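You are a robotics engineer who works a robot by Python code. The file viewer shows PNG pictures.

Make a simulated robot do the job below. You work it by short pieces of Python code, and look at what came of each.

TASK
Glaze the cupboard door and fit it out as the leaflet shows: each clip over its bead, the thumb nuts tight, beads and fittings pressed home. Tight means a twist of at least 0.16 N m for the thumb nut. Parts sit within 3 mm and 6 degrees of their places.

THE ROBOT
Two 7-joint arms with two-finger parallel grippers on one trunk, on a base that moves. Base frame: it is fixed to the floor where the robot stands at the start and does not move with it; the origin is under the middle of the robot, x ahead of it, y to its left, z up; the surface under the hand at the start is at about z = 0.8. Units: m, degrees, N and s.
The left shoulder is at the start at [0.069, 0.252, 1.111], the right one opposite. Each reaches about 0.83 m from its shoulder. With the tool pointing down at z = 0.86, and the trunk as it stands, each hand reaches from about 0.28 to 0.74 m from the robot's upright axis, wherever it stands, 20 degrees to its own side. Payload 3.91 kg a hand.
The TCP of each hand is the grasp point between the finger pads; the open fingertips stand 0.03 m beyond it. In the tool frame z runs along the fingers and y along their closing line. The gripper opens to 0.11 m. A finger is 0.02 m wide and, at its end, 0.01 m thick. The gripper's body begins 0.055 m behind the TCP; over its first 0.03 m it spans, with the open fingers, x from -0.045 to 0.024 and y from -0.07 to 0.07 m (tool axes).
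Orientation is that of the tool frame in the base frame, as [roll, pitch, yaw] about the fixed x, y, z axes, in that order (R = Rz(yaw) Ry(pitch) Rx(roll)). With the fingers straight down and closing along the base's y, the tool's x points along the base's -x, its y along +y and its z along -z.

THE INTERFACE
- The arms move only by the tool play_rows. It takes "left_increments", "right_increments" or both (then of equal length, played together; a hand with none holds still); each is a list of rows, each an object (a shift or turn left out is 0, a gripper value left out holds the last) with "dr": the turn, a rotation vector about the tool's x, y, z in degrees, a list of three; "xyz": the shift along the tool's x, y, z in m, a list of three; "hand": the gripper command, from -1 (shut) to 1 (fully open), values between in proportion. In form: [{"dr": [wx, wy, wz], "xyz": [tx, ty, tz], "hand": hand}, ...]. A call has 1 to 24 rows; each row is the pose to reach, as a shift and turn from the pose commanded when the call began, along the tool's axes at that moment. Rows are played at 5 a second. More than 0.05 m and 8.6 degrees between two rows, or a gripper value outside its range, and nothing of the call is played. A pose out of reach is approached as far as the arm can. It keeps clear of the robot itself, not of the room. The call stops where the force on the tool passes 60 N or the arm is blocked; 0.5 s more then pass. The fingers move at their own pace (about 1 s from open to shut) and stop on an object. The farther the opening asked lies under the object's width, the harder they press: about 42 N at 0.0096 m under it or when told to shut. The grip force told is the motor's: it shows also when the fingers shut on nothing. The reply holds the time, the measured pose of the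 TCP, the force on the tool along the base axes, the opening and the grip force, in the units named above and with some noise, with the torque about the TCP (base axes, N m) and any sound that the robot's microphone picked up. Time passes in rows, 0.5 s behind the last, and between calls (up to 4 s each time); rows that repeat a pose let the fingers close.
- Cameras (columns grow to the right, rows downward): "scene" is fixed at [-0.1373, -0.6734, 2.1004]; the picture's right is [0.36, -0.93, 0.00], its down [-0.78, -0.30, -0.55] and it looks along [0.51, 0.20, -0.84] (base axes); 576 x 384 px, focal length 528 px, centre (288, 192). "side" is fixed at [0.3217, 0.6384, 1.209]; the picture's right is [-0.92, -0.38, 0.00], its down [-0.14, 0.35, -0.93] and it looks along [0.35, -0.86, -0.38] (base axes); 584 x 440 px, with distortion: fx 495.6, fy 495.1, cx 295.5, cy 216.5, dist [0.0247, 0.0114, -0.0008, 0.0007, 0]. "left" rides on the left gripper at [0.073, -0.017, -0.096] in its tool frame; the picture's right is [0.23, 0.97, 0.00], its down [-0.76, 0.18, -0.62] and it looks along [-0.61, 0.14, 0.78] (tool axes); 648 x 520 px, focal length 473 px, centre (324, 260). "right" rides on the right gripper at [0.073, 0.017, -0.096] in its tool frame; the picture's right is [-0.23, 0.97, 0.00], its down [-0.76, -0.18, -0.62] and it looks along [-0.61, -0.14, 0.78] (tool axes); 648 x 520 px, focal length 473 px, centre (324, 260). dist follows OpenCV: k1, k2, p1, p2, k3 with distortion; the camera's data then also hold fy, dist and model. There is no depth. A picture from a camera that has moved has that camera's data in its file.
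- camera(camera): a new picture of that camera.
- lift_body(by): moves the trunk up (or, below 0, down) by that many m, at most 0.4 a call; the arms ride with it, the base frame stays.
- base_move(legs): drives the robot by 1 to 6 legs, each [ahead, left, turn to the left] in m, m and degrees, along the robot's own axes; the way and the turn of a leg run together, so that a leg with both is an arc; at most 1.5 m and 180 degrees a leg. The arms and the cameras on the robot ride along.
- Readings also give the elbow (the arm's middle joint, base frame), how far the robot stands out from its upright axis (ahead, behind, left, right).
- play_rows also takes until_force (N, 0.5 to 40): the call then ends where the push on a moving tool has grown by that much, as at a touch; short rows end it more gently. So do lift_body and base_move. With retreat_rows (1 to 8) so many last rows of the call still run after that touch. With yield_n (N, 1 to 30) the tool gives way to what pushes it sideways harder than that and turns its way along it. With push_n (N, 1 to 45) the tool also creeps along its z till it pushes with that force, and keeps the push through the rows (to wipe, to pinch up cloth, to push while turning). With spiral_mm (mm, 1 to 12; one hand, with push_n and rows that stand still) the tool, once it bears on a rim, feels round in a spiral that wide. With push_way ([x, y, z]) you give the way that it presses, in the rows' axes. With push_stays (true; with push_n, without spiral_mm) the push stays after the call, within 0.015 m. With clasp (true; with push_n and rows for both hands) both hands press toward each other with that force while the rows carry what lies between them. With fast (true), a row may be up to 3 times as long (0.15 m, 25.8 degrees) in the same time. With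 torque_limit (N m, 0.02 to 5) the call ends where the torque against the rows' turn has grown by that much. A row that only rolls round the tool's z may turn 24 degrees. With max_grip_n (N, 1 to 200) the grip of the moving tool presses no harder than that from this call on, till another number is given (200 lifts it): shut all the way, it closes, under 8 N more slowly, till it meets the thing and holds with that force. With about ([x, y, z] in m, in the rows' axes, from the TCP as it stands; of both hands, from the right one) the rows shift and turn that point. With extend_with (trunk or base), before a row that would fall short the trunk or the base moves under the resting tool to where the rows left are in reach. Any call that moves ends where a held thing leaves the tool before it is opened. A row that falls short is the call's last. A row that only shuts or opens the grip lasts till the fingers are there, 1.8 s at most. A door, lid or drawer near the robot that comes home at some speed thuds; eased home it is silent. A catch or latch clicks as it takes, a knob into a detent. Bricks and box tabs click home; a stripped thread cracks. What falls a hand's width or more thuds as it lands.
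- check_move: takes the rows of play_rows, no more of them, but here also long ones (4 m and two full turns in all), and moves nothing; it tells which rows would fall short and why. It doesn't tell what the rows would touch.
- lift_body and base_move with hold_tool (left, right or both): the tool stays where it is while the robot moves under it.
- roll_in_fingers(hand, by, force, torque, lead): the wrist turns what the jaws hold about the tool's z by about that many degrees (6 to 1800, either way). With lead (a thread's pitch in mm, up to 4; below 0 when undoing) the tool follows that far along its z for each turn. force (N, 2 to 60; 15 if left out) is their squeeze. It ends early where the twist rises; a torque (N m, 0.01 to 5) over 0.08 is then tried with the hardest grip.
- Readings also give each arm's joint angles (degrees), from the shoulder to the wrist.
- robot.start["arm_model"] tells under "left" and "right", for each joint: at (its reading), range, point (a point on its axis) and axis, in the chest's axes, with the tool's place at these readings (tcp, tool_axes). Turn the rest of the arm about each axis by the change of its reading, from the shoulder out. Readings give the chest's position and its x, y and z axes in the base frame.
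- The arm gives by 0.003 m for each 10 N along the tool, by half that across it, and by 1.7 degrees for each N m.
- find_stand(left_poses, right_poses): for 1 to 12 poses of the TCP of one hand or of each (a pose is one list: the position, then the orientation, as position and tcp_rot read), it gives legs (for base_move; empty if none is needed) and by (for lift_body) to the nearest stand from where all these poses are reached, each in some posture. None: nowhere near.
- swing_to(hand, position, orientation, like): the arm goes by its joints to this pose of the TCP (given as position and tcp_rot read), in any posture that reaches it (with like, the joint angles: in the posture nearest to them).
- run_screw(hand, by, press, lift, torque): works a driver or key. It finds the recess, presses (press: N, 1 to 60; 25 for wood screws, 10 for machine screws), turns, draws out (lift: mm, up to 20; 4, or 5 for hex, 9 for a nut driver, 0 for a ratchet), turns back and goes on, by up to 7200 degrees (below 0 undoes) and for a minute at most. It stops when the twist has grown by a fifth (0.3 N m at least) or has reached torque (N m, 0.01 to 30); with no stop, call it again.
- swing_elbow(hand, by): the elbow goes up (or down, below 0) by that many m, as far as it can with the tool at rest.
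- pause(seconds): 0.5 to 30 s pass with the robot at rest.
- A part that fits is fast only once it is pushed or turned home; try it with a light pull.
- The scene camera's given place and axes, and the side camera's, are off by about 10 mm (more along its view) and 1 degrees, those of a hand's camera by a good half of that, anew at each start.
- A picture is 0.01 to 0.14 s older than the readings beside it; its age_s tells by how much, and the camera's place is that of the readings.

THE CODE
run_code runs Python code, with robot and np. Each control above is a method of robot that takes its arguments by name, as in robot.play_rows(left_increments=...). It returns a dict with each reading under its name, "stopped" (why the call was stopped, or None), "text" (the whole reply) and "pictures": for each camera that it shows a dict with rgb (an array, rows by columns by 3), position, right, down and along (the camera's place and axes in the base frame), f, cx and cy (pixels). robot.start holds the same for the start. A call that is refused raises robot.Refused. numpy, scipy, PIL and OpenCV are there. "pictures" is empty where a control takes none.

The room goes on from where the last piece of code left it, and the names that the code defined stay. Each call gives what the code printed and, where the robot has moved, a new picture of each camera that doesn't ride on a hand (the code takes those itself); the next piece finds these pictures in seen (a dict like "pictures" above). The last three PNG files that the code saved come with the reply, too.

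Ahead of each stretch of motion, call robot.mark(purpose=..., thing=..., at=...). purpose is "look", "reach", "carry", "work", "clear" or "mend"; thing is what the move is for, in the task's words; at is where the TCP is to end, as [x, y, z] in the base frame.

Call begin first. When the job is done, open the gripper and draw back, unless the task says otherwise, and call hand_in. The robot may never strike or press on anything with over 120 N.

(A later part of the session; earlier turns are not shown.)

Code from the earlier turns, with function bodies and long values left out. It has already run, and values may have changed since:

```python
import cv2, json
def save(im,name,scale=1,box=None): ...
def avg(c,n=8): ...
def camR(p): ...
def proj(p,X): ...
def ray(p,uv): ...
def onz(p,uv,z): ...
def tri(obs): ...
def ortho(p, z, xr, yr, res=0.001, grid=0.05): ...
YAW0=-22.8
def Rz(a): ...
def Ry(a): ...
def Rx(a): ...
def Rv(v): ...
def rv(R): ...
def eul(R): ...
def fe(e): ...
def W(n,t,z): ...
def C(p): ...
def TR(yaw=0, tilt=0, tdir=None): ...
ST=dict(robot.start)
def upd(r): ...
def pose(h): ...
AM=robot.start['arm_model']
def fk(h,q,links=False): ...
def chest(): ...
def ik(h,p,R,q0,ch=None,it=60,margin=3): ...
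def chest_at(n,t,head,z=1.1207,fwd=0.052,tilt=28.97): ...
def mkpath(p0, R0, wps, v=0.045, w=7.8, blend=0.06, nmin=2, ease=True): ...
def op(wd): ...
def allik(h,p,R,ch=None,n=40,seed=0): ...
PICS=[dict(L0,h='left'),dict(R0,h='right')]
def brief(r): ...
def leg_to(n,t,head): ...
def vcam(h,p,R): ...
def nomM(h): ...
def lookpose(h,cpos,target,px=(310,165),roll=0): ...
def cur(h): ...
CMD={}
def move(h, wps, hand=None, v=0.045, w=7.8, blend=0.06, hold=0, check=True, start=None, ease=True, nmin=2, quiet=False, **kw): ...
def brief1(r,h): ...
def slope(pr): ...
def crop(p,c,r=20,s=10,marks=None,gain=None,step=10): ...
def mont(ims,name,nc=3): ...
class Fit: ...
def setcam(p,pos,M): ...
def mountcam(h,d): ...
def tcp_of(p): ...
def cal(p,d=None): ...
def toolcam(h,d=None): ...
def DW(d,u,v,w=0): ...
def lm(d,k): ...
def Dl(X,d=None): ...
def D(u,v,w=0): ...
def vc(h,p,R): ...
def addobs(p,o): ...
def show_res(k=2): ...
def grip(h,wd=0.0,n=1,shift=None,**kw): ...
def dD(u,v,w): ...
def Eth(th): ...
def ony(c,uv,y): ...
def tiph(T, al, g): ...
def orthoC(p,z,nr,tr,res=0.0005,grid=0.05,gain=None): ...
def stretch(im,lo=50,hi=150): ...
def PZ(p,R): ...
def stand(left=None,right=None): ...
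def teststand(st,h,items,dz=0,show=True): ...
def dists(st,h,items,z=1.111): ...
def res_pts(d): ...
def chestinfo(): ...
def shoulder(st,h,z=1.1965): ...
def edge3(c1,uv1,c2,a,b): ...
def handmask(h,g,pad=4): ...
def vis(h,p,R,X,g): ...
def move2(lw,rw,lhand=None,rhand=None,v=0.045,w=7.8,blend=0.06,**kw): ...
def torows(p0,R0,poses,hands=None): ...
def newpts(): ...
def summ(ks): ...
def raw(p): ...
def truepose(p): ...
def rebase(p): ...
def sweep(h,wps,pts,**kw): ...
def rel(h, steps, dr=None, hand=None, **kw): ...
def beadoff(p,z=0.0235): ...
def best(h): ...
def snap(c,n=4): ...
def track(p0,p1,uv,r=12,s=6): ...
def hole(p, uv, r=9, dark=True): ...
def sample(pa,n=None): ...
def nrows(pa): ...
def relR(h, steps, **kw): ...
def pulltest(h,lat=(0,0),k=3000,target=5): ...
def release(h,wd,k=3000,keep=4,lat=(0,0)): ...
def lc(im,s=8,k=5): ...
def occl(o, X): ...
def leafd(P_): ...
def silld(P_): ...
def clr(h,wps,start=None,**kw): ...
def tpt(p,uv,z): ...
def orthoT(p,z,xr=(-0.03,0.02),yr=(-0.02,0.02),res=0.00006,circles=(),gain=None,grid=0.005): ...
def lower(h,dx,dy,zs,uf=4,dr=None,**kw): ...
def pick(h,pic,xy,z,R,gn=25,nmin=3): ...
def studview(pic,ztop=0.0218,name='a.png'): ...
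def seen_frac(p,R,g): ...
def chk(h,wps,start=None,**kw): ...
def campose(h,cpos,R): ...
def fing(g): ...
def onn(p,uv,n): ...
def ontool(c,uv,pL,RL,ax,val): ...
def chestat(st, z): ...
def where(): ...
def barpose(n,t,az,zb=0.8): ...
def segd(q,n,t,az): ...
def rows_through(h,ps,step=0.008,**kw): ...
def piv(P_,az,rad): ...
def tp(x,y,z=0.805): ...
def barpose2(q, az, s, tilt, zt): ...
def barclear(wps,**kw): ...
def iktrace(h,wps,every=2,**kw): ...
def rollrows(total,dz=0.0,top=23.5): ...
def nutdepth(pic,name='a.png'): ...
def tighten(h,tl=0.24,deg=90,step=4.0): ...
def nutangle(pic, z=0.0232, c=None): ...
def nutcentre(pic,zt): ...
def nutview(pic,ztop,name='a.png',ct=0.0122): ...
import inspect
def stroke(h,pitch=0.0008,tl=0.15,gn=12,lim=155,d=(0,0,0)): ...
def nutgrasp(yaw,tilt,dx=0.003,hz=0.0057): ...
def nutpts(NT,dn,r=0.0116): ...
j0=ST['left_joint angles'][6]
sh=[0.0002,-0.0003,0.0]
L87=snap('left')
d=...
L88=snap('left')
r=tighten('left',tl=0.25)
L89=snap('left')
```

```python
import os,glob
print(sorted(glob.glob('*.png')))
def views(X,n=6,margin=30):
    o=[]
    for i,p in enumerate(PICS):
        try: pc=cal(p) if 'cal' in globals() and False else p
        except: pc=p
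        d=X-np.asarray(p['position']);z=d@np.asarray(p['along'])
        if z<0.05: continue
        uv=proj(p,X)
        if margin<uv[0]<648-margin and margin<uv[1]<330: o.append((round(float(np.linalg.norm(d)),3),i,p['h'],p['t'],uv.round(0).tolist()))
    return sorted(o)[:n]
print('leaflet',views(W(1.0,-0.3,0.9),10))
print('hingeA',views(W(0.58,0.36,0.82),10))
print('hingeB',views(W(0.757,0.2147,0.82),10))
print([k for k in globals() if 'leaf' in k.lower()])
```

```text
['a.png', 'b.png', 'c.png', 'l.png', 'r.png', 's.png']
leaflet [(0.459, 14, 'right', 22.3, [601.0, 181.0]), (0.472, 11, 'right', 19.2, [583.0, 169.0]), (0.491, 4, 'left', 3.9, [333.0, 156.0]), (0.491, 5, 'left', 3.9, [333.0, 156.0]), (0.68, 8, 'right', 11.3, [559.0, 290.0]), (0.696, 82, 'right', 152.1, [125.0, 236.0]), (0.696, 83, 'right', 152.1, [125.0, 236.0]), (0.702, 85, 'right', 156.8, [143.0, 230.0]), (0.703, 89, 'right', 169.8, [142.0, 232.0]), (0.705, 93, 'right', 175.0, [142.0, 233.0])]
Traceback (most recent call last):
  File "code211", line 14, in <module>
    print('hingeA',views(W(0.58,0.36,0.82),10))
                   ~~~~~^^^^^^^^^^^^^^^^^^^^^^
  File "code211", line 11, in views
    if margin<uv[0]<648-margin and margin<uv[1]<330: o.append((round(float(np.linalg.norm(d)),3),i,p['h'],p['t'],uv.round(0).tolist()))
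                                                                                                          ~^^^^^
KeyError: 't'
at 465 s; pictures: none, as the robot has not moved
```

```python
def views(X,n=6,margin=30):
    o=[]
    for i,p in enumerate(PICS):
        d=X-np.asarray(p['position']);z=d@np.asarray(p['along'])
        if z<0.05: continue
        uv=proj(p,X)
        if margin<uv[0]<648-margin and margin<uv[1]<330: o.append((round(float(np.linalg.norm(d)),3),i,p.get('h'),p.get('t'),uv.round(0).tolist()))
    return sorted(o)[:n]
print('hingeA',views(W(0.58,0.36,0.82),10))
print('hingeB',views(W(0.757,0.2147,0.82),10))
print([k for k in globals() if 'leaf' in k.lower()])
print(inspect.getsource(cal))
mont([PICS[4]['rgb'],PICS[5]['rgb'],PICS[14]['rgb'],PICS[11]['rgb']],'a.png',2)
```

```text
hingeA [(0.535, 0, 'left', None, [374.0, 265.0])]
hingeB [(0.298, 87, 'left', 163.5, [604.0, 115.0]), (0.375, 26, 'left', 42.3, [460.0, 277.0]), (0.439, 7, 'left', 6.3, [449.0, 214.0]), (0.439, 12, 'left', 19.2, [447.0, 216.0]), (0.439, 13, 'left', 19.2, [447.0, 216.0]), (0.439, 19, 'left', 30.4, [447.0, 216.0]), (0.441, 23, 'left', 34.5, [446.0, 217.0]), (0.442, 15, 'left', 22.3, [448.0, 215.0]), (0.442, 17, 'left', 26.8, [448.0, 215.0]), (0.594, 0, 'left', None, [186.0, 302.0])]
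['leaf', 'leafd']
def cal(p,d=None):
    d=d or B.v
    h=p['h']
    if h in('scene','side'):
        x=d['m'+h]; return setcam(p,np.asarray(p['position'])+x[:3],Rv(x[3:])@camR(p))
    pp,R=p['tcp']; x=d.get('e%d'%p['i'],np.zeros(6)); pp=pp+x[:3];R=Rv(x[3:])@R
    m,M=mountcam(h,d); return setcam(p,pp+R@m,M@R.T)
at 465 s; pictures: a.png
```

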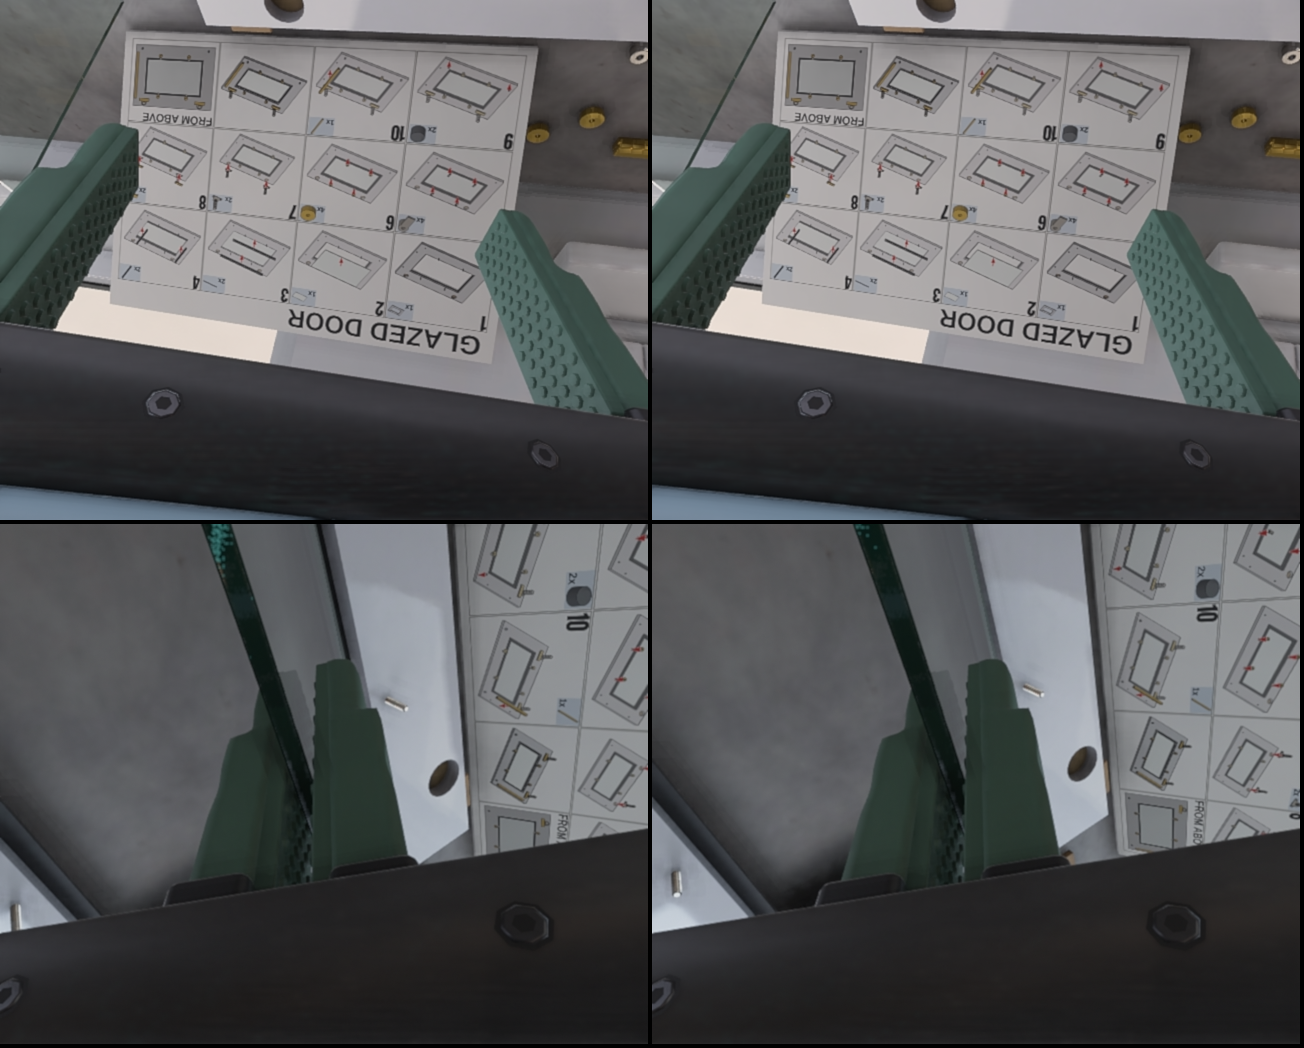

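```python
def rot180(a): return np.ascontiguousarray(a[::-1,::-1])
av=((PICS[4]['rgb'].astype(float)+PICS[5]['rgb'])/2)
def cr(c,r,s):
    a=av[c[1]-r:c[1]+r,c[0]-r:c[0]+r];lo,hi=np.percentile(a,0.5),np.percentile(a,99.5);a=np.clip((a-lo)/(hi-lo)*255,0,255).astype(np.uint8)
    return rot180(cv2.resize(a,None,fx=s,fy=s,interpolation=cv2.INTER_LANCZOS4))
mont([cr((175,80),48,7),cr((263,87),48,7),cr((255,170),48,7),cr((172,165),48,7)],'a.png',2)
SD=snap('side',8);SC=snap('scene',8)
mont([crop(SD,(205,285),r=35,s=9,gain='auto'),crop(SD,(211,222),r=35,s=9,gain='auto'),crop(PICS[26],(460,277),r=45,s=7,gain='auto'),crop(PICS[87],(600,115),r=45,s=7,gain='auto')],'b.png',2)
```

```text
at 465 s; pictures: a.png, b.png
```

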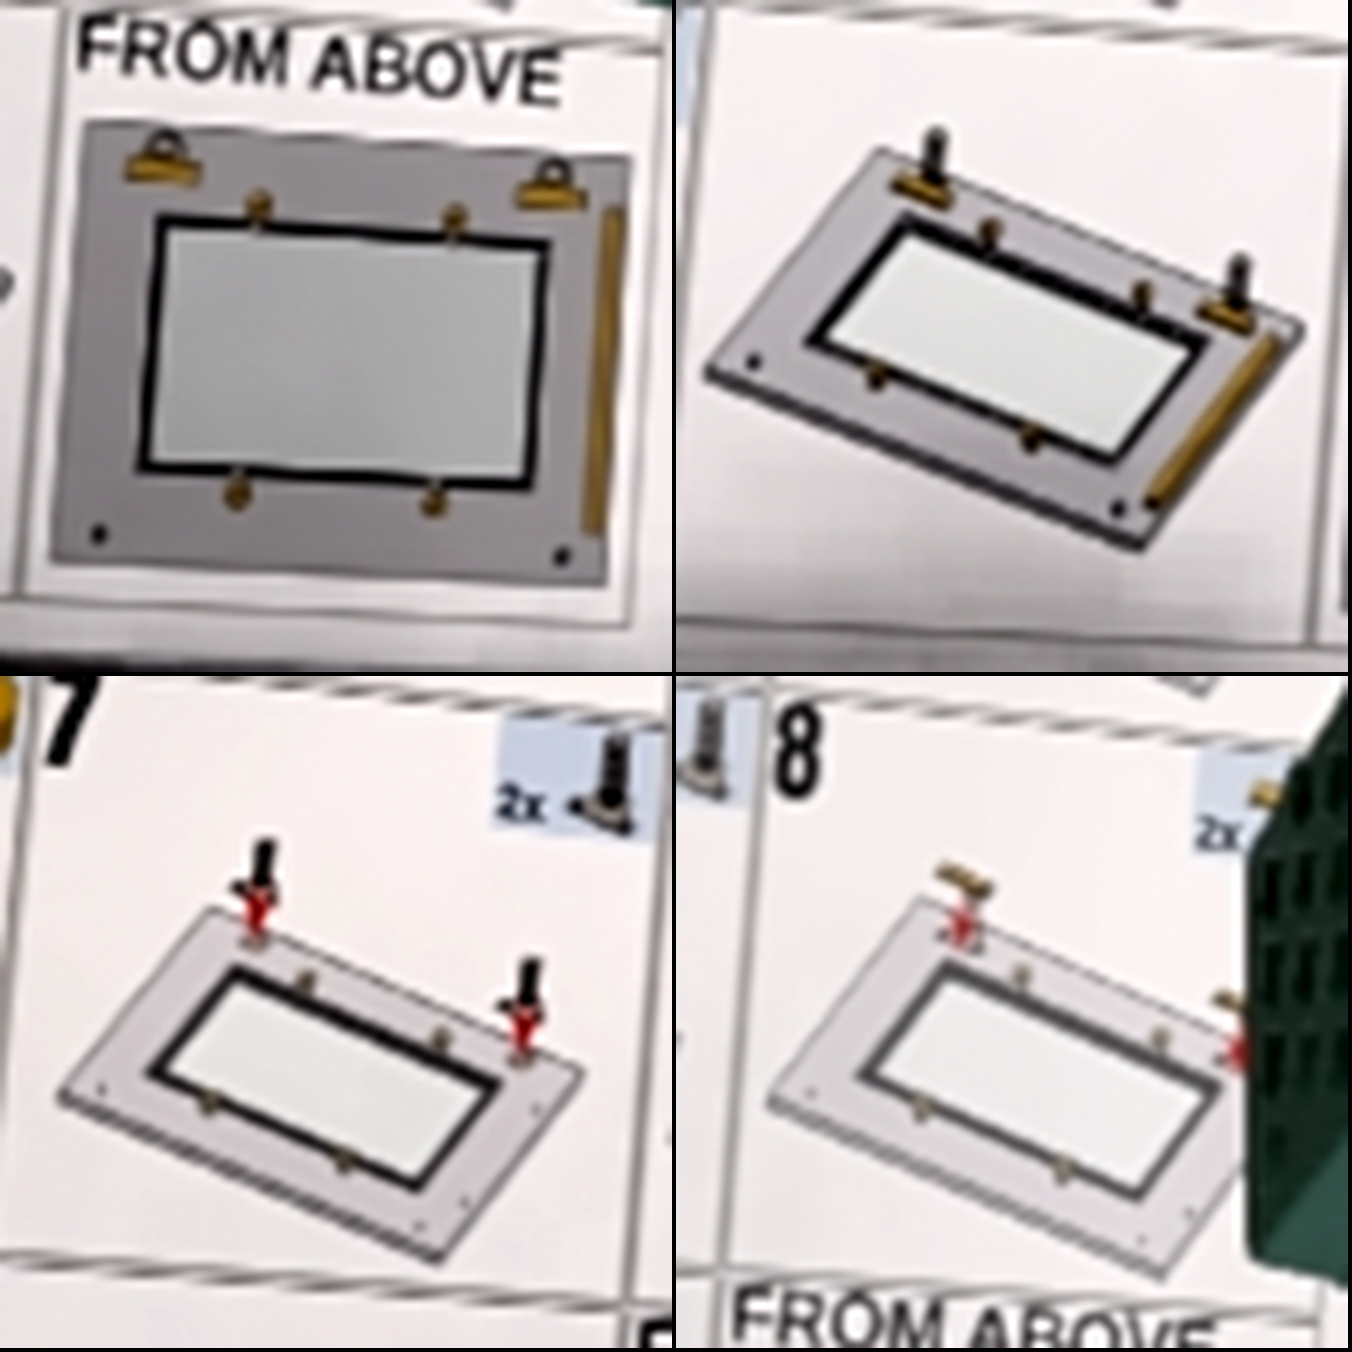

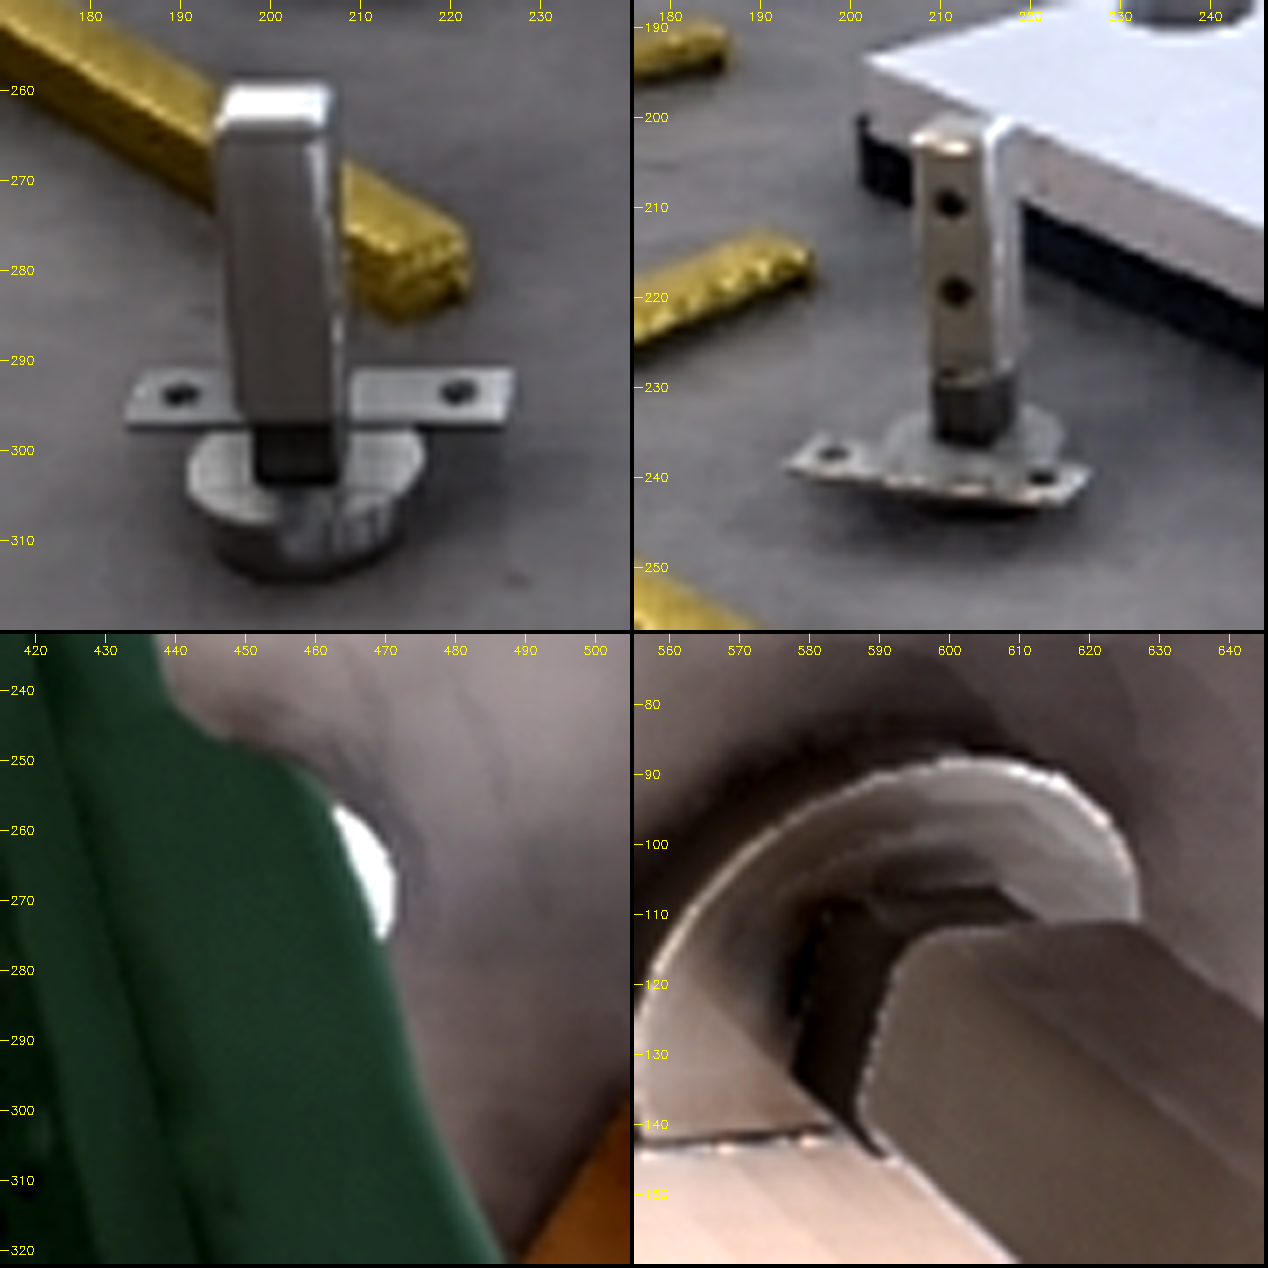

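```python
p0,R0=CMD['left']
HB=W(0.757,0.2147,0.0);HA=W(0.5736,0.369,0.0);Z=lambda z:np.array([0,0,z])
RB=TR(120.4)
wps=[(p0+Z(0.04),R0),(W(0.70,0.02,0.95),TR(135)),(HB+Z(0.935),RB),(HB+Z(0.925),RB)]
chk('left',wps)
seq=wps+[(HB+Z(0.865),RB),(HB+Z(0.93),RB),(D(0.174,0.2007,0.09),TR(180)),(D(0.174,0.2007,0.054),TR(180)),(D(0.174,0.2007,0.12),TR(180)),(HA+Z(0.93),TR(129)),(HA+Z(0.865),TR(129)),(HA+Z(0.96),TR(129)),(D(0.174,-0.2007,0.11),TR(0)),(D(0.174,-0.2007,0.054),TR(0))]
iktrace('left',seq,every=3)
```

```text
left 14 rows: every row is in reach
0.71 [ 95.  55. -66. 134. -97. 102. 107.] 0.0 0.0 elbow [0.75 0.01 1.04]
1.45 [ 93.  84. -60. 141. -86.  95.  78.] 0.008 2.1 elbow [0.73 0.17 1.1 ]
1.91 [ 95. 116. -67. 141. -82.  82.  38.] 0.001 0.3 elbow [0.61 0.29 1.17]
2.53 [ 98. 135. -79. 130. -81.  78.  -2.] 0.0 0.0 elbow [0.52 0.34 1.19]
5.85 [101. 138. -90. 117. -83.  74. -25.] 0.0 0.0 elbow [0.5  0.35 1.18]
6.41 [ 97. 127. -81. 113. -81.  77.   6.] 0.0 0.0 elbow [0.56 0.32 1.18]
6.8 [ 94. 115. -75. 106. -82.  80.  34.] 0.0 0.0 elbow [0.62 0.29 1.17]
9.12 [ 95. 118. -72. 108. -81.  83.  40.] 0.0 0.0 elbow [0.61 0.3  1.17]
9.43 [100. 140. -83. 121. -80.  78.  14.] 0.0 0.0 elbow [0.49 0.34 1.19]
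9.73 [126. 144. -87. 115. -91. 112. -12.] 0.055 12.8 elbow [0.46 0.36 1.08]
11.17 [  39.  141. -128.  119.   34.   27. -147.] 0.0 0.0 elbow [0.57 0.21 1.35]
12.12 [  -0.  144. -112.  128.   56.   49. -169.] 0.007 3.5 elbow [0.67 0.06 1.34]
12.29 [  18.  144.  -93.  130.   44.   31. -169.] 0.072 12.2 elbow [0.63 0.12 1.36]
12.47 [ 86. 126. -65. 136. -79.  75. -43.] 0.0 0.0 elbow [0.58 0.3  1.22]
12.64 [ 81.  96. -49. 122. -85.  91. -51.] 0.0 0.0 elbow [0.7  0.22 1.14]
12.81 [ 88.  66. -46.  99. -99. 107. -74.] 0.0 0.0 elbow [0.75 0.08 1.05]
13.0 [ 101.   44.  -54.   66. -112.  106. -108.] 0.0 0.0 elbow [ 0.74 -0.06  1.05]
14.0 [  99.   41.  -55.   60. -114.  100. -113.] 0.0 0.0 elbow [ 0.73 -0.07  1.04]
at 465 s; pictures: scene, side
```

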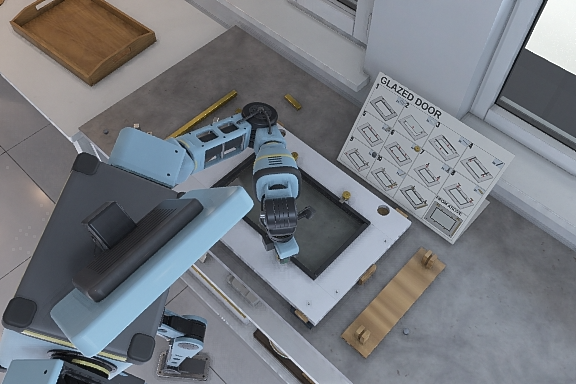

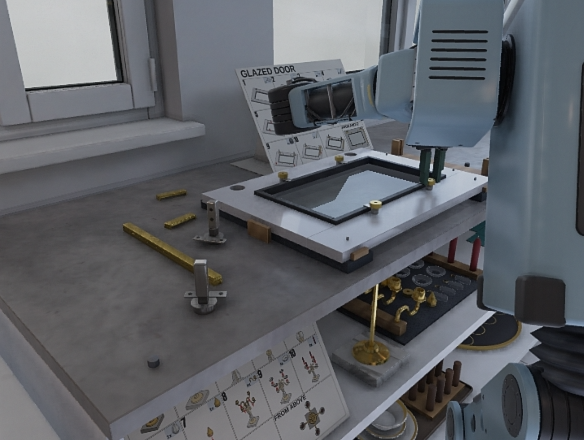

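```python
def chkpts(h,pts):
    p0,R0=CMD[h];print(robot.check_move(**{h+'_increments':torows(p0,R0,[(p,R,0) for p,R in pts])})['text'][:900])
chkpts('left',[(p0+Z(0.04),R0),(W(0.70,0.02,0.95),TR(135)),(HB+Z(0.93),RB),(D(0.174,0.2007,0.12),TR(180)),(W(0.72,0.25,0.95),TR(150)),(W(0.64,0.33,0.94),TR(140)),(HA+Z(0.93),TR(129)),(HA+Z(0.865),TR(129)),(HA+Z(0.96),TR(129)),(W(0.72,0.2,0.98),TR(90)),(W(0.80,-0.1,0.98),TR(45)),(D(0.174,-0.2007,0.11),TR(0)),(D(0.174,-0.2007,0.054),TR(0))])
print(AM['left']['range'])
```

```text
left hand would fall short: row 6, 7, 8, 9, 10 (row 6: joint 2, 6 at its end (1 is at the shoulder); short by 0.109 m and 10.0 degrees; another posture of the arm reaches the last pose; with extend_with the robot looks for a place from which the rows are in reach)
[[-66.0, 170.0], [-23.0, 147.0], [-147.0, 147.0], [2.0, 144.0], [-164.0, 164.0], [-115.0, 115.0], [-172.0, 172.0]]
at 465 s; pictures: scene, side
```

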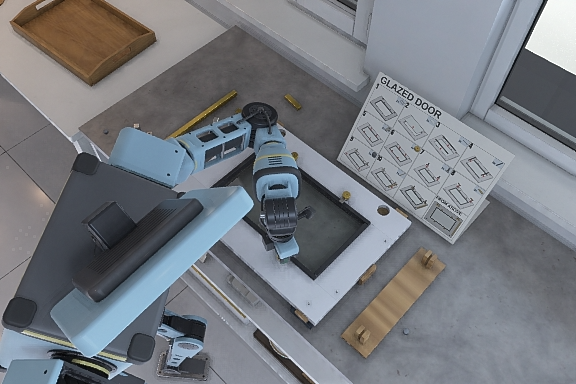

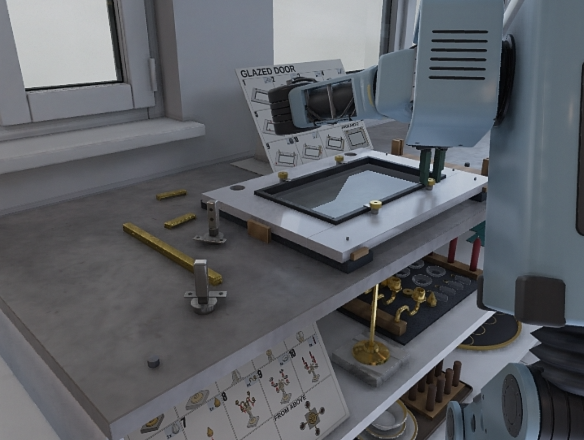

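```python
rng=np.random.default_rng(0)
for z in (0.865,0.94):
    sols=[]
    for k in range(150):
        q0=np.array([rng.uniform(-40,160),rng.uniform(60,144),rng.uniform(-140,-20),120,rng.uniform(-150,150),rng.uniform(10,110),rng.uniform(-150,150)])
        q,e1,e2,ps=ik('left',HA+Z(z),TR(129),q0,margin=2)
        if e1<0.001 and e2<0.5: sols.append((round(float(ps[3][2]),2),q.round(0).tolist(),C(ps[3]).round(2).tolist()))
    seen_=set()
    for s in sorted(sols):
        key=(s[0],np.sign(s[1][5]),np.sign(s[1][4]))
        if key not in seen_: seen_.add(key);print(z,s)
```

```text
0.865 (1.1, [-63.0, 115.0, -78.0, 119.0, -84.0, -82.0, -0.0], [0.74, 0.12, 1.1])
0.865 (1.3, [25.0, 128.0, -127.0, 119.0, -116.0, -36.0, 9.0], [0.65, 0.19, 1.3])
0.865 (1.3, [27.0, 128.0, -127.0, 119.0, 63.0, 34.0, -170.0], [0.64, 0.2, 1.3])
0.865 (1.31, [30.0, 130.0, -128.0, 119.0, 60.0, 32.0, -168.0], [0.63, 0.2, 1.31])
0.865 (1.31, [32.0, 131.0, -129.0, 119.0, -123.0, -31.0, 14.0], [0.62, 0.2, 1.31])
0.865 (1.32, [34.0, 132.0, -129.0, 119.0, -126.0, -29.0, 16.0], [0.61, 0.21, 1.32])
0.865 (1.32, [36.0, 133.0, -129.0, 119.0, 51.0, 27.0, -162.0], [0.61, 0.21, 1.32])
0.865 (1.33, [40.0, 136.0, -130.0, 119.0, 43.0, 24.0, -155.0], [0.59, 0.22, 1.33])
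0.865 (1.33, [48.0, 140.0, -130.0, 119.0, -156.0, -20.0, 42.0], [0.56, 0.24, 1.33])
0.865 (1.34, [49.0, 141.0, -130.0, 119.0, -162.0, -19.0, 47.0], [0.55, 0.24, 1.34])
0.865 (1.34, [52.0, 143.0, -130.0, 119.0, 10.0, 19.0, -126.0], [0.54, 0.25, 1.34])
0.865 (1.34, [54.0, 144.0, -129.0, 119.0, 0.0, 19.0, -117.0], [0.52, 0.25, 1.34])
0.865 (1.34, [55.0, 145.0, -129.0, 119.0, -4.0, 19.0, -114.0], [0.52, 0.26, 1.34])
0.94 (1.3, [6.0, 130.0, -126.0, 120.0, -115.0, -54.0, 9.0], [0.68, 0.13, 1.3])
0.94 (1.3, [7.0, 131.0, -126.0, 120.0, 63.0, 53.0, -170.0], [0.67, 0.13, 1.3])
0.94 (1.32, [13.0, 133.0, -127.0, 120.0, -121.0, -49.0, 13.0], [0.66, 0.14, 1.32])
0.94 (1.33, [14.0, 134.0, -128.0, 120.0, 58.0, 47.0, -166.0], [0.65, 0.14, 1.33])
0.94 (1.33, [16.0, 135.0, -128.0, 120.0, -124.0, -46.0, 16.0], [0.64, 0.15, 1.33])
0.94 (1.34, [18.0, 136.0, -128.0, 120.0, -126.0, -44.0, 17.0], [0.64, 0.15, 1.34])
0.94 (1.34, [19.0, 137.0, -128.0, 120.0, 53.0, 44.0, -162.0], [0.63, 0.15, 1.34])
0.94 (1.35, [21.0, 138.0, -128.0, 120.0, -130.0, -42.0, 20.0], [0.62, 0.15, 1.35])
0.94 (1.35, [22.0, 139.0, -128.0, 120.0, 49.0, 41.0, -159.0], [0.62, 0.16, 1.35])
0.94 (1.36, [26.0, 141.0, -128.0, 120.0, -137.0, -38.0, 25.0], [0.6, 0.16, 1.36])
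0.94 (1.36, [27.0, 142.0, -128.0, 120.0, 42.0, 38.0, -154.0], [0.6, 0.16, 1.36])
0.94 (1.37, [30.0, 143.0, -128.0, 120.0, 38.0, 36.0, -150.0], [0.59, 0.17, 1.37])
0.94 (1.37, [30.0, 144.0, -128.0, 120.0, -144.0, -35.0, 31.0], [0.58, 0.17, 1.37])
at 465 s; pictures: none, as the robot has not moved
```

```python
print([ (k,v) for k,v in ST.items() if 'stand' in k or 'trunk' in k or 'chest' in k or 'robot' in k])
cp,cR=chest();x,y,hd=ST['robot x, y, heading'];cpl=Rz(hd).T@(cp-np.array([x,y,0]));cRl=Rz(hd).T@cR
def chest_at(n,t,head,dz=0): return W(n,t,0)+Rz(YAW0+head)@cpl+Z(dz),Rz(YAW0+head)@cRl
def reach(h,ch,p,R,q0=None):
    # natural posture: elbow out to the side, about shoulder height
    best_=None
    for q0 in ([[95,118,-72,108,-81,83,0],[95,60,-62,90,-100,96,0],[85,135,-85,115,-70,65,0]] if h=='left' else [[-95*-1,60,-100,100,-80,85,0]]):
        q0=np.array(q0,float)
        for j7 in(-100,0,100):
            q0[6]=j7;q,e1,e2,ps=ik(h,p,R,q0,ch=ch,margin=4)
            if e1<0.001 and e2<0.5 and q[5]>45 and q[4]<-40: return q.round(0).tolist()
    return None
T=[('A',HA+Z(0.865),TR(129)),('A+',HA+Z(0.94),TR(129)),('FR',D(0.174,-0.2007,0.054),TR(0)),('FRc',D(0.152,-0.2007,0.034),TR(0)),('c2',W(1.018,0.141,0.8325),TR(-9)),('c2t',W(1.018,0.141,0.8325)-W(0.006,0,0),TR(-9,12,-9))]
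for n_,t_,hd_ in [(0.18,-0.12,-38),(0.18,-0.15,-38),(0.18,-0.18,-38),(0.18,-0.15,-34),(0.18,-0.18,-34),(0.18,-0.2,-30),(0.18,-0.18,-42),(0.18,-0.22,-45)]:
    ch=chest_at(n_,t_,hd_);print((n_,t_,hd_),[(nm,(lambda q:q and (q[1],q[3],q[5]))(reach('left',ch,p,R))) for nm,p,R in T])
```

```text
[('trunk travel left (down, up)', [-0.377, 0.137]), ('robot x, y, heading', [0.139, -0.1253, -77.9]), ('stands out', [0.525, 0.299, 0.578, 0.592]), ('chest position', [0.1488, -0.1746, 1.1222]), ('chest axes', [[0.1856, -0.8565, -0.4816], [0.9773, 0.2118, -0.0001], [0.1021, -0.4707, 0.8764]])]
(0.18, -0.12, -38) [('A', None), ('A+', None), ('FR', (19.0, 43.0, 95.0)), ('FRc', (22.0, 52.0, 94.0)), ('c2', None), ('c2t', (45.0, 51.0, 95.0))]
(0.18, -0.15, -38) [('A', None), ('A+', None), ('FR', (26.0, 53.0, 96.0)), ('FRc', (28.0, 61.0, 95.0)), ('c2', None), ('c2t', (50.0, 48.0, 92.0))]
(0.18, -0.18, -38) [('A', None), ('A+', None), ('FR', (32.0, 61.0, 97.0)), ('FRc', (34.0, 67.0, 96.0)), ('c2', None), ('c2t', (57.0, 43.0, 88.0))]
(0.18, -0.15, -34) [('A', (143.0, 113.0, 57.0)), ('A+', None), ('FR', (17.0, 43.0, 95.0)), ('FRc', (20.0, 52.0, 94.0)), ('c2', None), ('c2t', (46.0, 43.0, 90.0))]
(0.18, -0.18, -34) [('A', (143.0, 107.0, 61.0)), ('A+', None), ('FR', (24.0, 53.0, 96.0)), ('FRc', (26.0, 61.0, 95.0)), ('c2', None), ('c2t', (53.0, 38.0, 86.0))]
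(0.18, -0.2, -30) [('A', (137.0, 104.0, 63.0)), ('A+', (142.0, 105.0, 74.0)), ('FR', (20.0, 49.0, 96.0)), ('FRc', (22.0, 58.0, 95.0)), ('c2', None), ('c2t', (55.0, 25.0, 73.0))]
(0.18, -0.18, -42) [('A', None), ('A+', None), ('FR', (40.0, 67.0, 98.0)), ('FRc', (41.0, 73.0, 96.0)), ('c2', None), ('c2t', None)]
(0.18, -0.22, -45) [('A', None), ('A+', None), ('FR', (52.0, 79.0, 97.0)), ('FRc', (54.0, 84.0, 95.0)), ('c2', None), ('c2t', (85.0, 40.0, 63.0))]
at 465 s; pictures: none, as the robot has not moved
```

```python
p0,R0=CMD['left']
wps=[(p0+Z(0.04),R0),(W(0.735,0.0,0.95),TR(135)),(HB+Z(0.935),RB),(HB+Z(0.925),RB)]
chk('left',wps)
robot.mark(purpose='clear',thing='thumb nut',at=[float(x) for x in wps[0][0]])
grip('left',0.040,n=1)
robot.mark(purpose='reach',thing='hinge',at=[float(x) for x in HB+Z(0.865)])
r=move('left',wps,hold=1)
L90=snap('left');save(L90['rgb'],'a.png');z_=L90['tcp'][0][2];print(C(L90['tcp'][0]),C(CMD['left'][0]))
mont([orthoT(L90,z_-0.878,xr=(-0.025,0.04),yr=(-0.04,0.04),gain='auto',res=0.0001),orthoT(L90,z_-0.8135,xr=(-0.025,0.04),yr=(-0.04,0.04),gain='auto',res=0.0001)],'b.png',2)
```

```text
left 15 rows: every row is in reach
t 465.9 stopped: None | left C [ 0.5713 -0.2403  0.8848] rot [179.9, 0.0, -46.7] F(C) [ 0.5  0.4 -0.3] T(C) [ 0.   -0.01  0.01] open 0.0401 0.1 q [92.3, 54.4, -68.1, 133.3, -101.2, 100.0, 106.1] chest [0.1488, -0.1746, 1.1222]
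  > left joints allow a turn about the tool's z of: [280.0, -70.0]
t 469.3 stopped: None | left C [0.7576 0.2135 0.9252] rot [179.7, 0.1, -82.6] F(C) [0.5 0.  0.4] T(C) [0.   0.   0.04] open 0.0401 0.1 q [99.8, 139.5, -87.3, 117.2, -81.2, 75.1, -28.0] chest [0.1499, -0.1734, 1.1239]
  > left joints allow a turn about the tool's z of: [140.0, -270.0]
[0.7578 0.2135 0.9246] [0.757  0.2147 0.925 ]
at 469 s; pictures: scene, side, a.png, b.png
```

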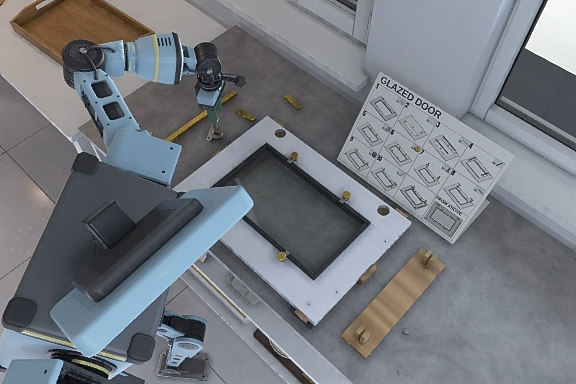

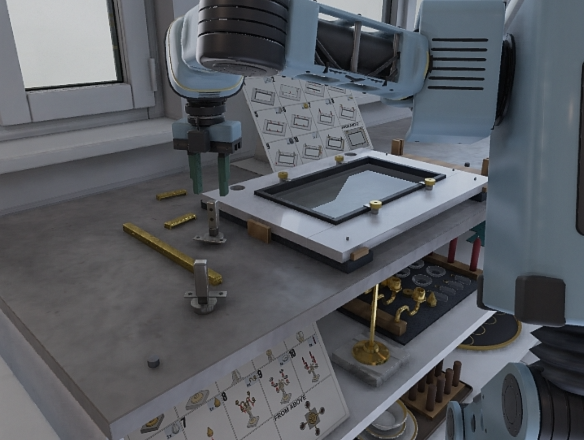

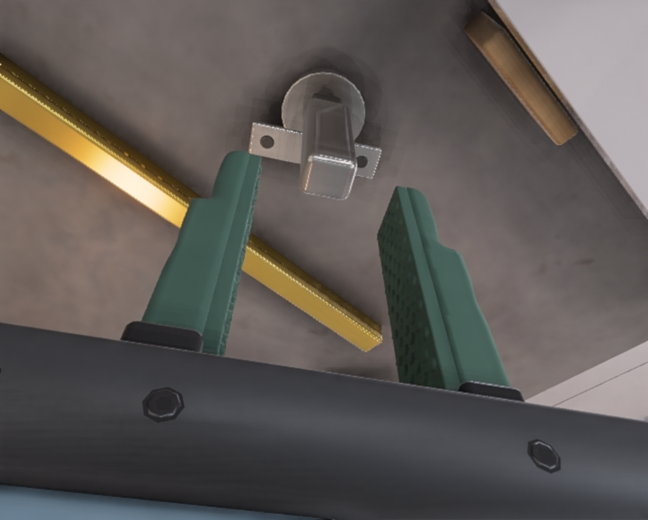

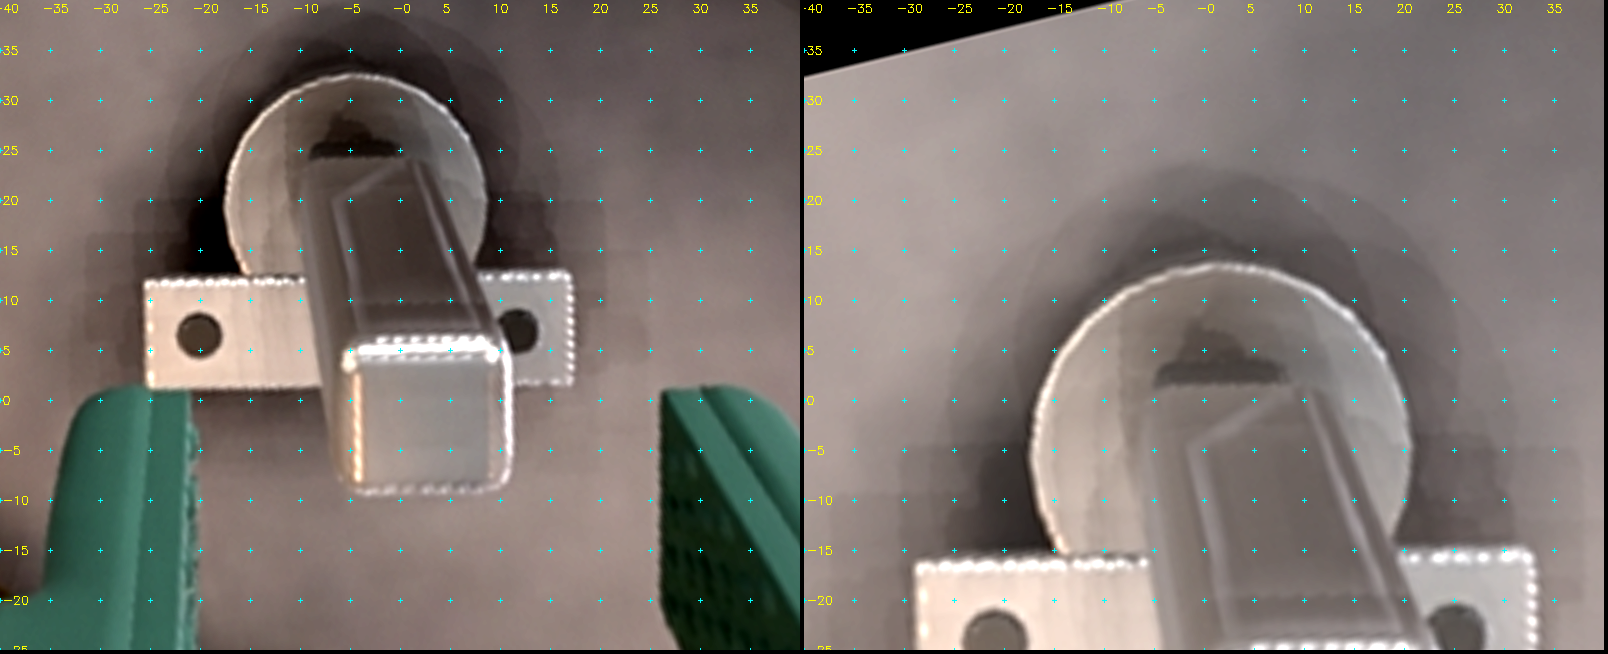

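```python
RB2=TR(121.3)
r=pick('left',L90,(-0.003,0.0020),0.866,RB2,gn=42,nmin=4)
L91=snap('left');z_=L91['tcp'][0][2];print(C(L91['tcp'][0]),C(CMD['left'][0]));save(L91['rgb'],'a.png')
mont([orthoT(L91,z_-0.8135,xr=(-0.035,0.03),yr=(-0.04,0.04),gain='auto',res=0.0001,circles=[(-0.002,0,0.019)])],'b.png',1)
```

```text
t 470.5 stopped: None | left C [0.7552 0.2131 0.8644] rot [179.7, 0.2, -81.6] F(C) [-0.  -0.7 -0.1] T(C) [-0.02  0.04 -0.02] open 0.0401 0.0 q [101.8, 136.7, -97.5, 116.7, -86.9, 67.5, -25.4] chest [0.1491, -0.1749, 1.1216]
  > left joints allow a turn about the tool's z of: [140.0, -200.0]
t 471.3 stopped: None | left C [0.7551 0.2131 0.8646] rot [-179.8, 0.2, -81.6] F(C) [-0.6 -0.2 -0.1] T(C) [-0.    0.01  0.04] open 0.0174 42.0 q [101.6, 136.9, -97.4, 117.1, -87.5, 67.3, -24.8] chest [0.1491, -0.1749, 1.1216]
  > left joints allow a turn about the tool's z of: [140.0, -200.0]
[0.7552 0.2138 0.8649] [0.7546 0.2151 0.866 ]
at 471 s; pictures: scene, side, a.png, b.png
```

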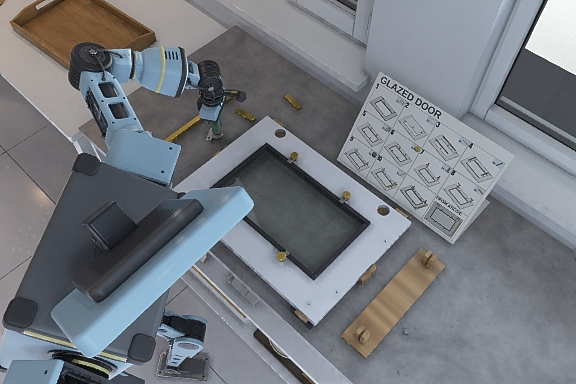

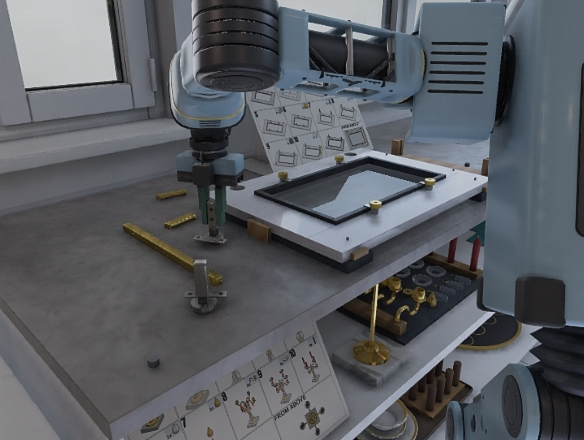

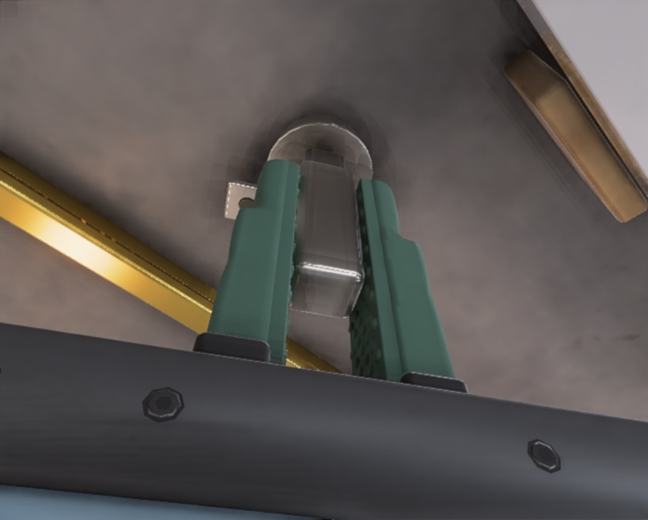

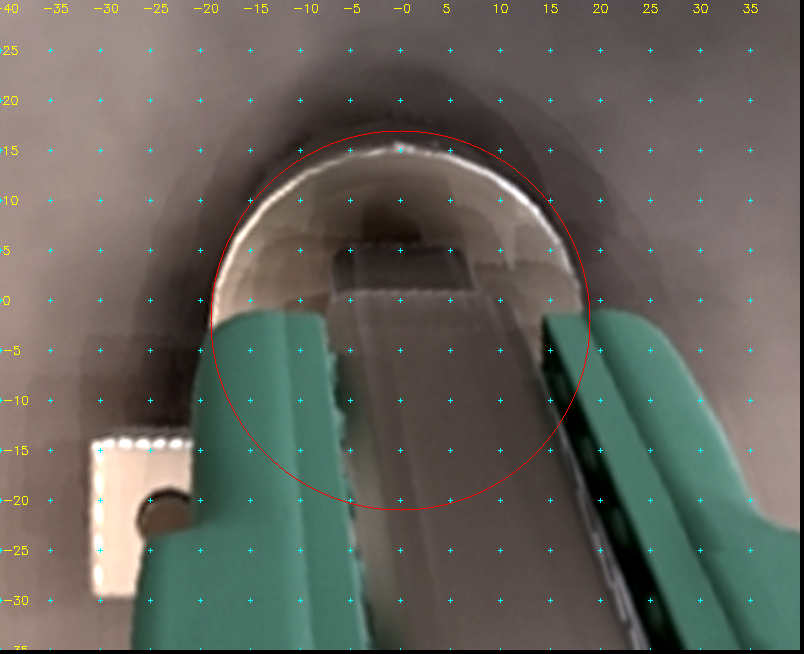

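```python
du=C(dD(1,0,0));DY=np.degrees(np.arctan2(du[1],du[0]));print('door yaw',DY)
HC=np.array([-0.0036,-0.0002,0.0514]);RH=TR(180+DY)
def overcup(v,R,hc,w): 
    p=D(0.174,v,0)-R@np.array([hc[0],hc[1],0]);p[2]=D(0,0,w)[2];return p
p0,R0=CMD['left'];tg=overcup(0.2007,RH,HC,0.103)
wps=[(np.r_[p0[:2],0.945],TR(128)),(tg+Z(0.004),TR(176)),(tg,RH)]
chk('left',wps);sweep('left',wps,[(-0.004,0,0.065)])
robot.mark(purpose='carry',thing='hinge',at=[float(x) for x in overcup(0.2007,RH,HC,0.054)])
r=move('left',wps,hold=1)
L92=snap('left');w_=Dl(L92['tcp'][0])[2];print(Dl(L92['tcp'][0]).round(4),Dl(CMD['left'][0]).round(4));save(L92['rgb'],'a.png')
mont([orthoT(L92,w_-0.001,xr=(-0.03,0.035),yr=(-0.035,0.035),gain='auto',res=0.0001,circles=[(HC[0],HC[1],0.0175)]),orthoT(L92,HC[2],xr=(-0.035,0.03),yr=(-0.04,0.04),gain='auto',res=0.0001,circles=[(HC[0],HC[1],0.019)])],'b.png',2)
```

```text
door yaw -0.087049900902883
left 11 rows: every row is in reach
0.31 [[0.752, 0.218, 0.826]]
0.95 [[0.758, 0.211, 0.864]]
1.17 [[0.773, 0.192, 0.879]]
1.32 [[0.791, 0.169, 0.88]]
1.46 [[0.809, 0.145, 0.88]]
1.61 [[0.827, 0.122, 0.88]]
1.76 [[0.846, 0.098, 0.88]]
1.91 [[0.863, 0.076, 0.879]]
2.19 [[0.874, 0.062, 0.878]]
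2.82 [[0.875, 0.06, 0.876]]
3.0 [[0.875, 0.06, 0.876]]
t 473.9 stopped: None | left C [0.8805 0.06   0.9397] rot [-179.8, -0.1, -23.0] F(C) [ 0.1  0.4 -0.1] T(C) [-0.01  0.02  0.02] open 0.0174 41.8 q [87.8, 108.3, -66.1, 99.3, -81.9, 82.9, 47.2] chest [0.1491, -0.1748, 1.1221]
  > left joints allow a turn about the tool's z of: [220.0, -120.0]
[0.1788 0.2008 0.1016] [0.1776 0.2005 0.103 ]
at 474 s; pictures: scene, side, a.png, b.png
```

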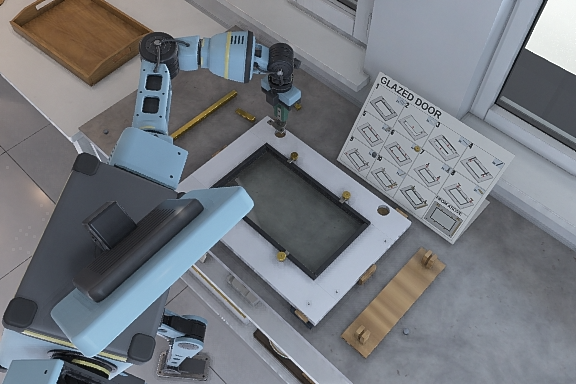

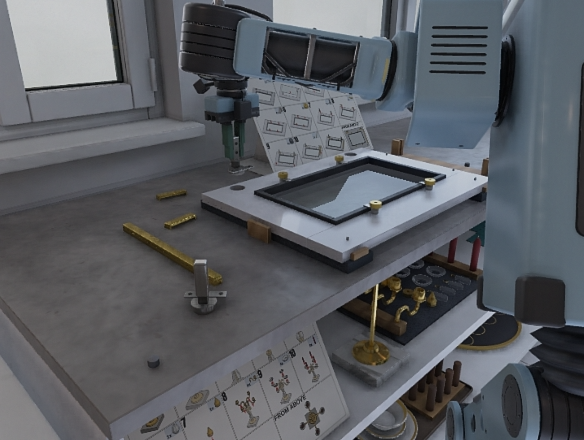

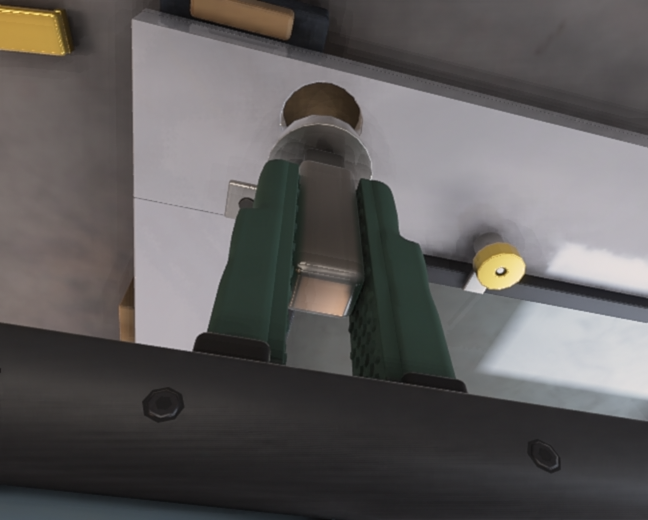

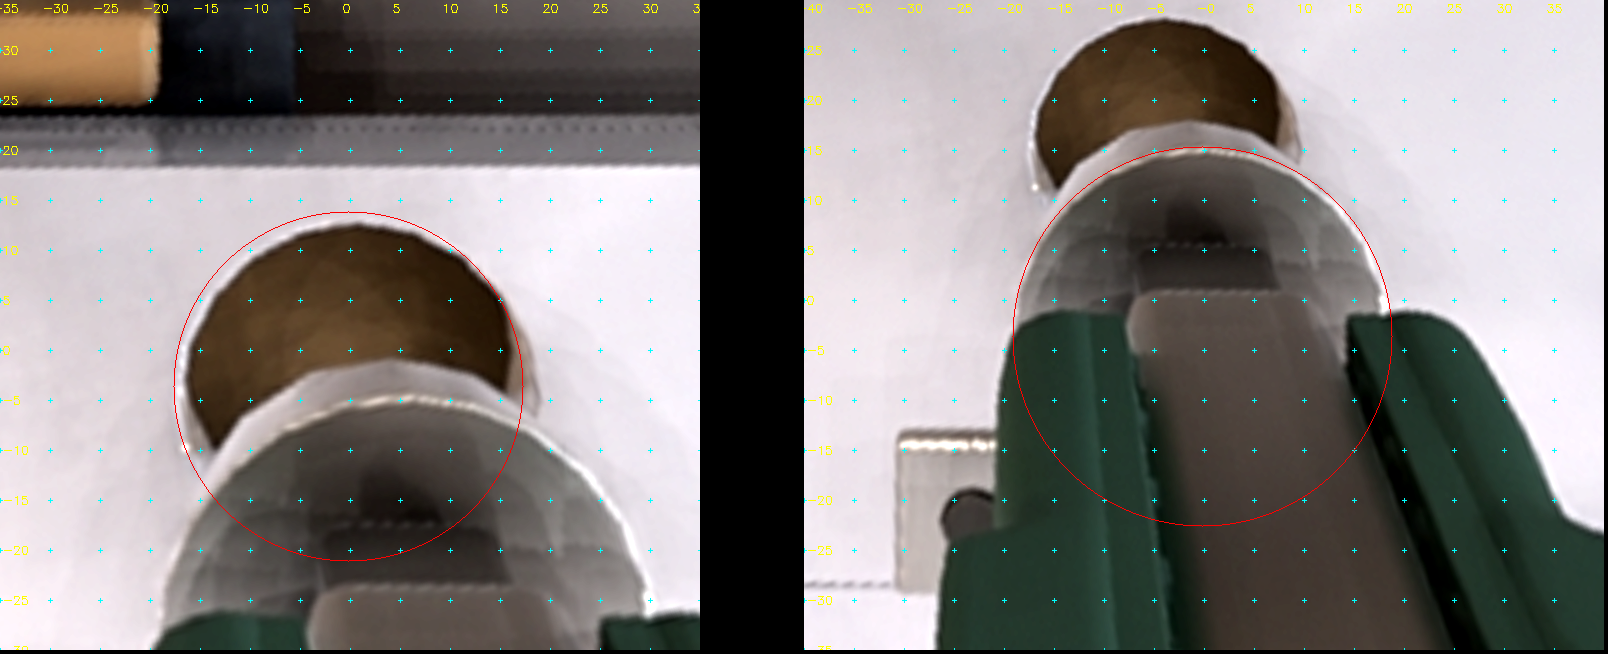

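```python
r=lower('left',-0.0006,0.0008,[0.012,0.024,0.032,0.036,0.040,0.044,0.048,0.050],uf=5)
L93=snap('left');w_=Dl(L93['tcp'][0])[2]
mont([orthoT(L93,HC[2],xr=(-0.035,0.03),yr=(-0.04,0.04),gain='auto',res=0.0001,circles=[(HC[0],HC[1],0.019)]),crop(snap('side'),(236,178),r=25,s=13,gain='auto')],'b.png',2)
```

```text
t 476.8 stopped: stopped in row 8 (left hand): the force on the tool changed by as much as was asked; the commanded pose now lies on the row's line, as far along as the tool got | left C [0.8806 0.0602 0.8946] rot [180.0, 0.1, -23.1] F(C) [ 1.8  2.7 -1.3] T(C) [-0.02  0.02 -0.04] open 0.0174 41.9 q [88.3, 106.6, -73.9, 99.0, -83.6, 75.8, 47.5] chest [0.1494, -0.1726, 1.1241]
  > left joints allow a turn about the tool's z of: [220.0, -120.0]
  > heard: snap
  > stopped in row 8 (left hand): the force on the tool changed by as much as was asked; the commanded pose now lies on the row's line, as far along as the tool got
   door-local [0.1791 0.2002 0.0564]
at 477 s; pictures: scene, side, b.png
```

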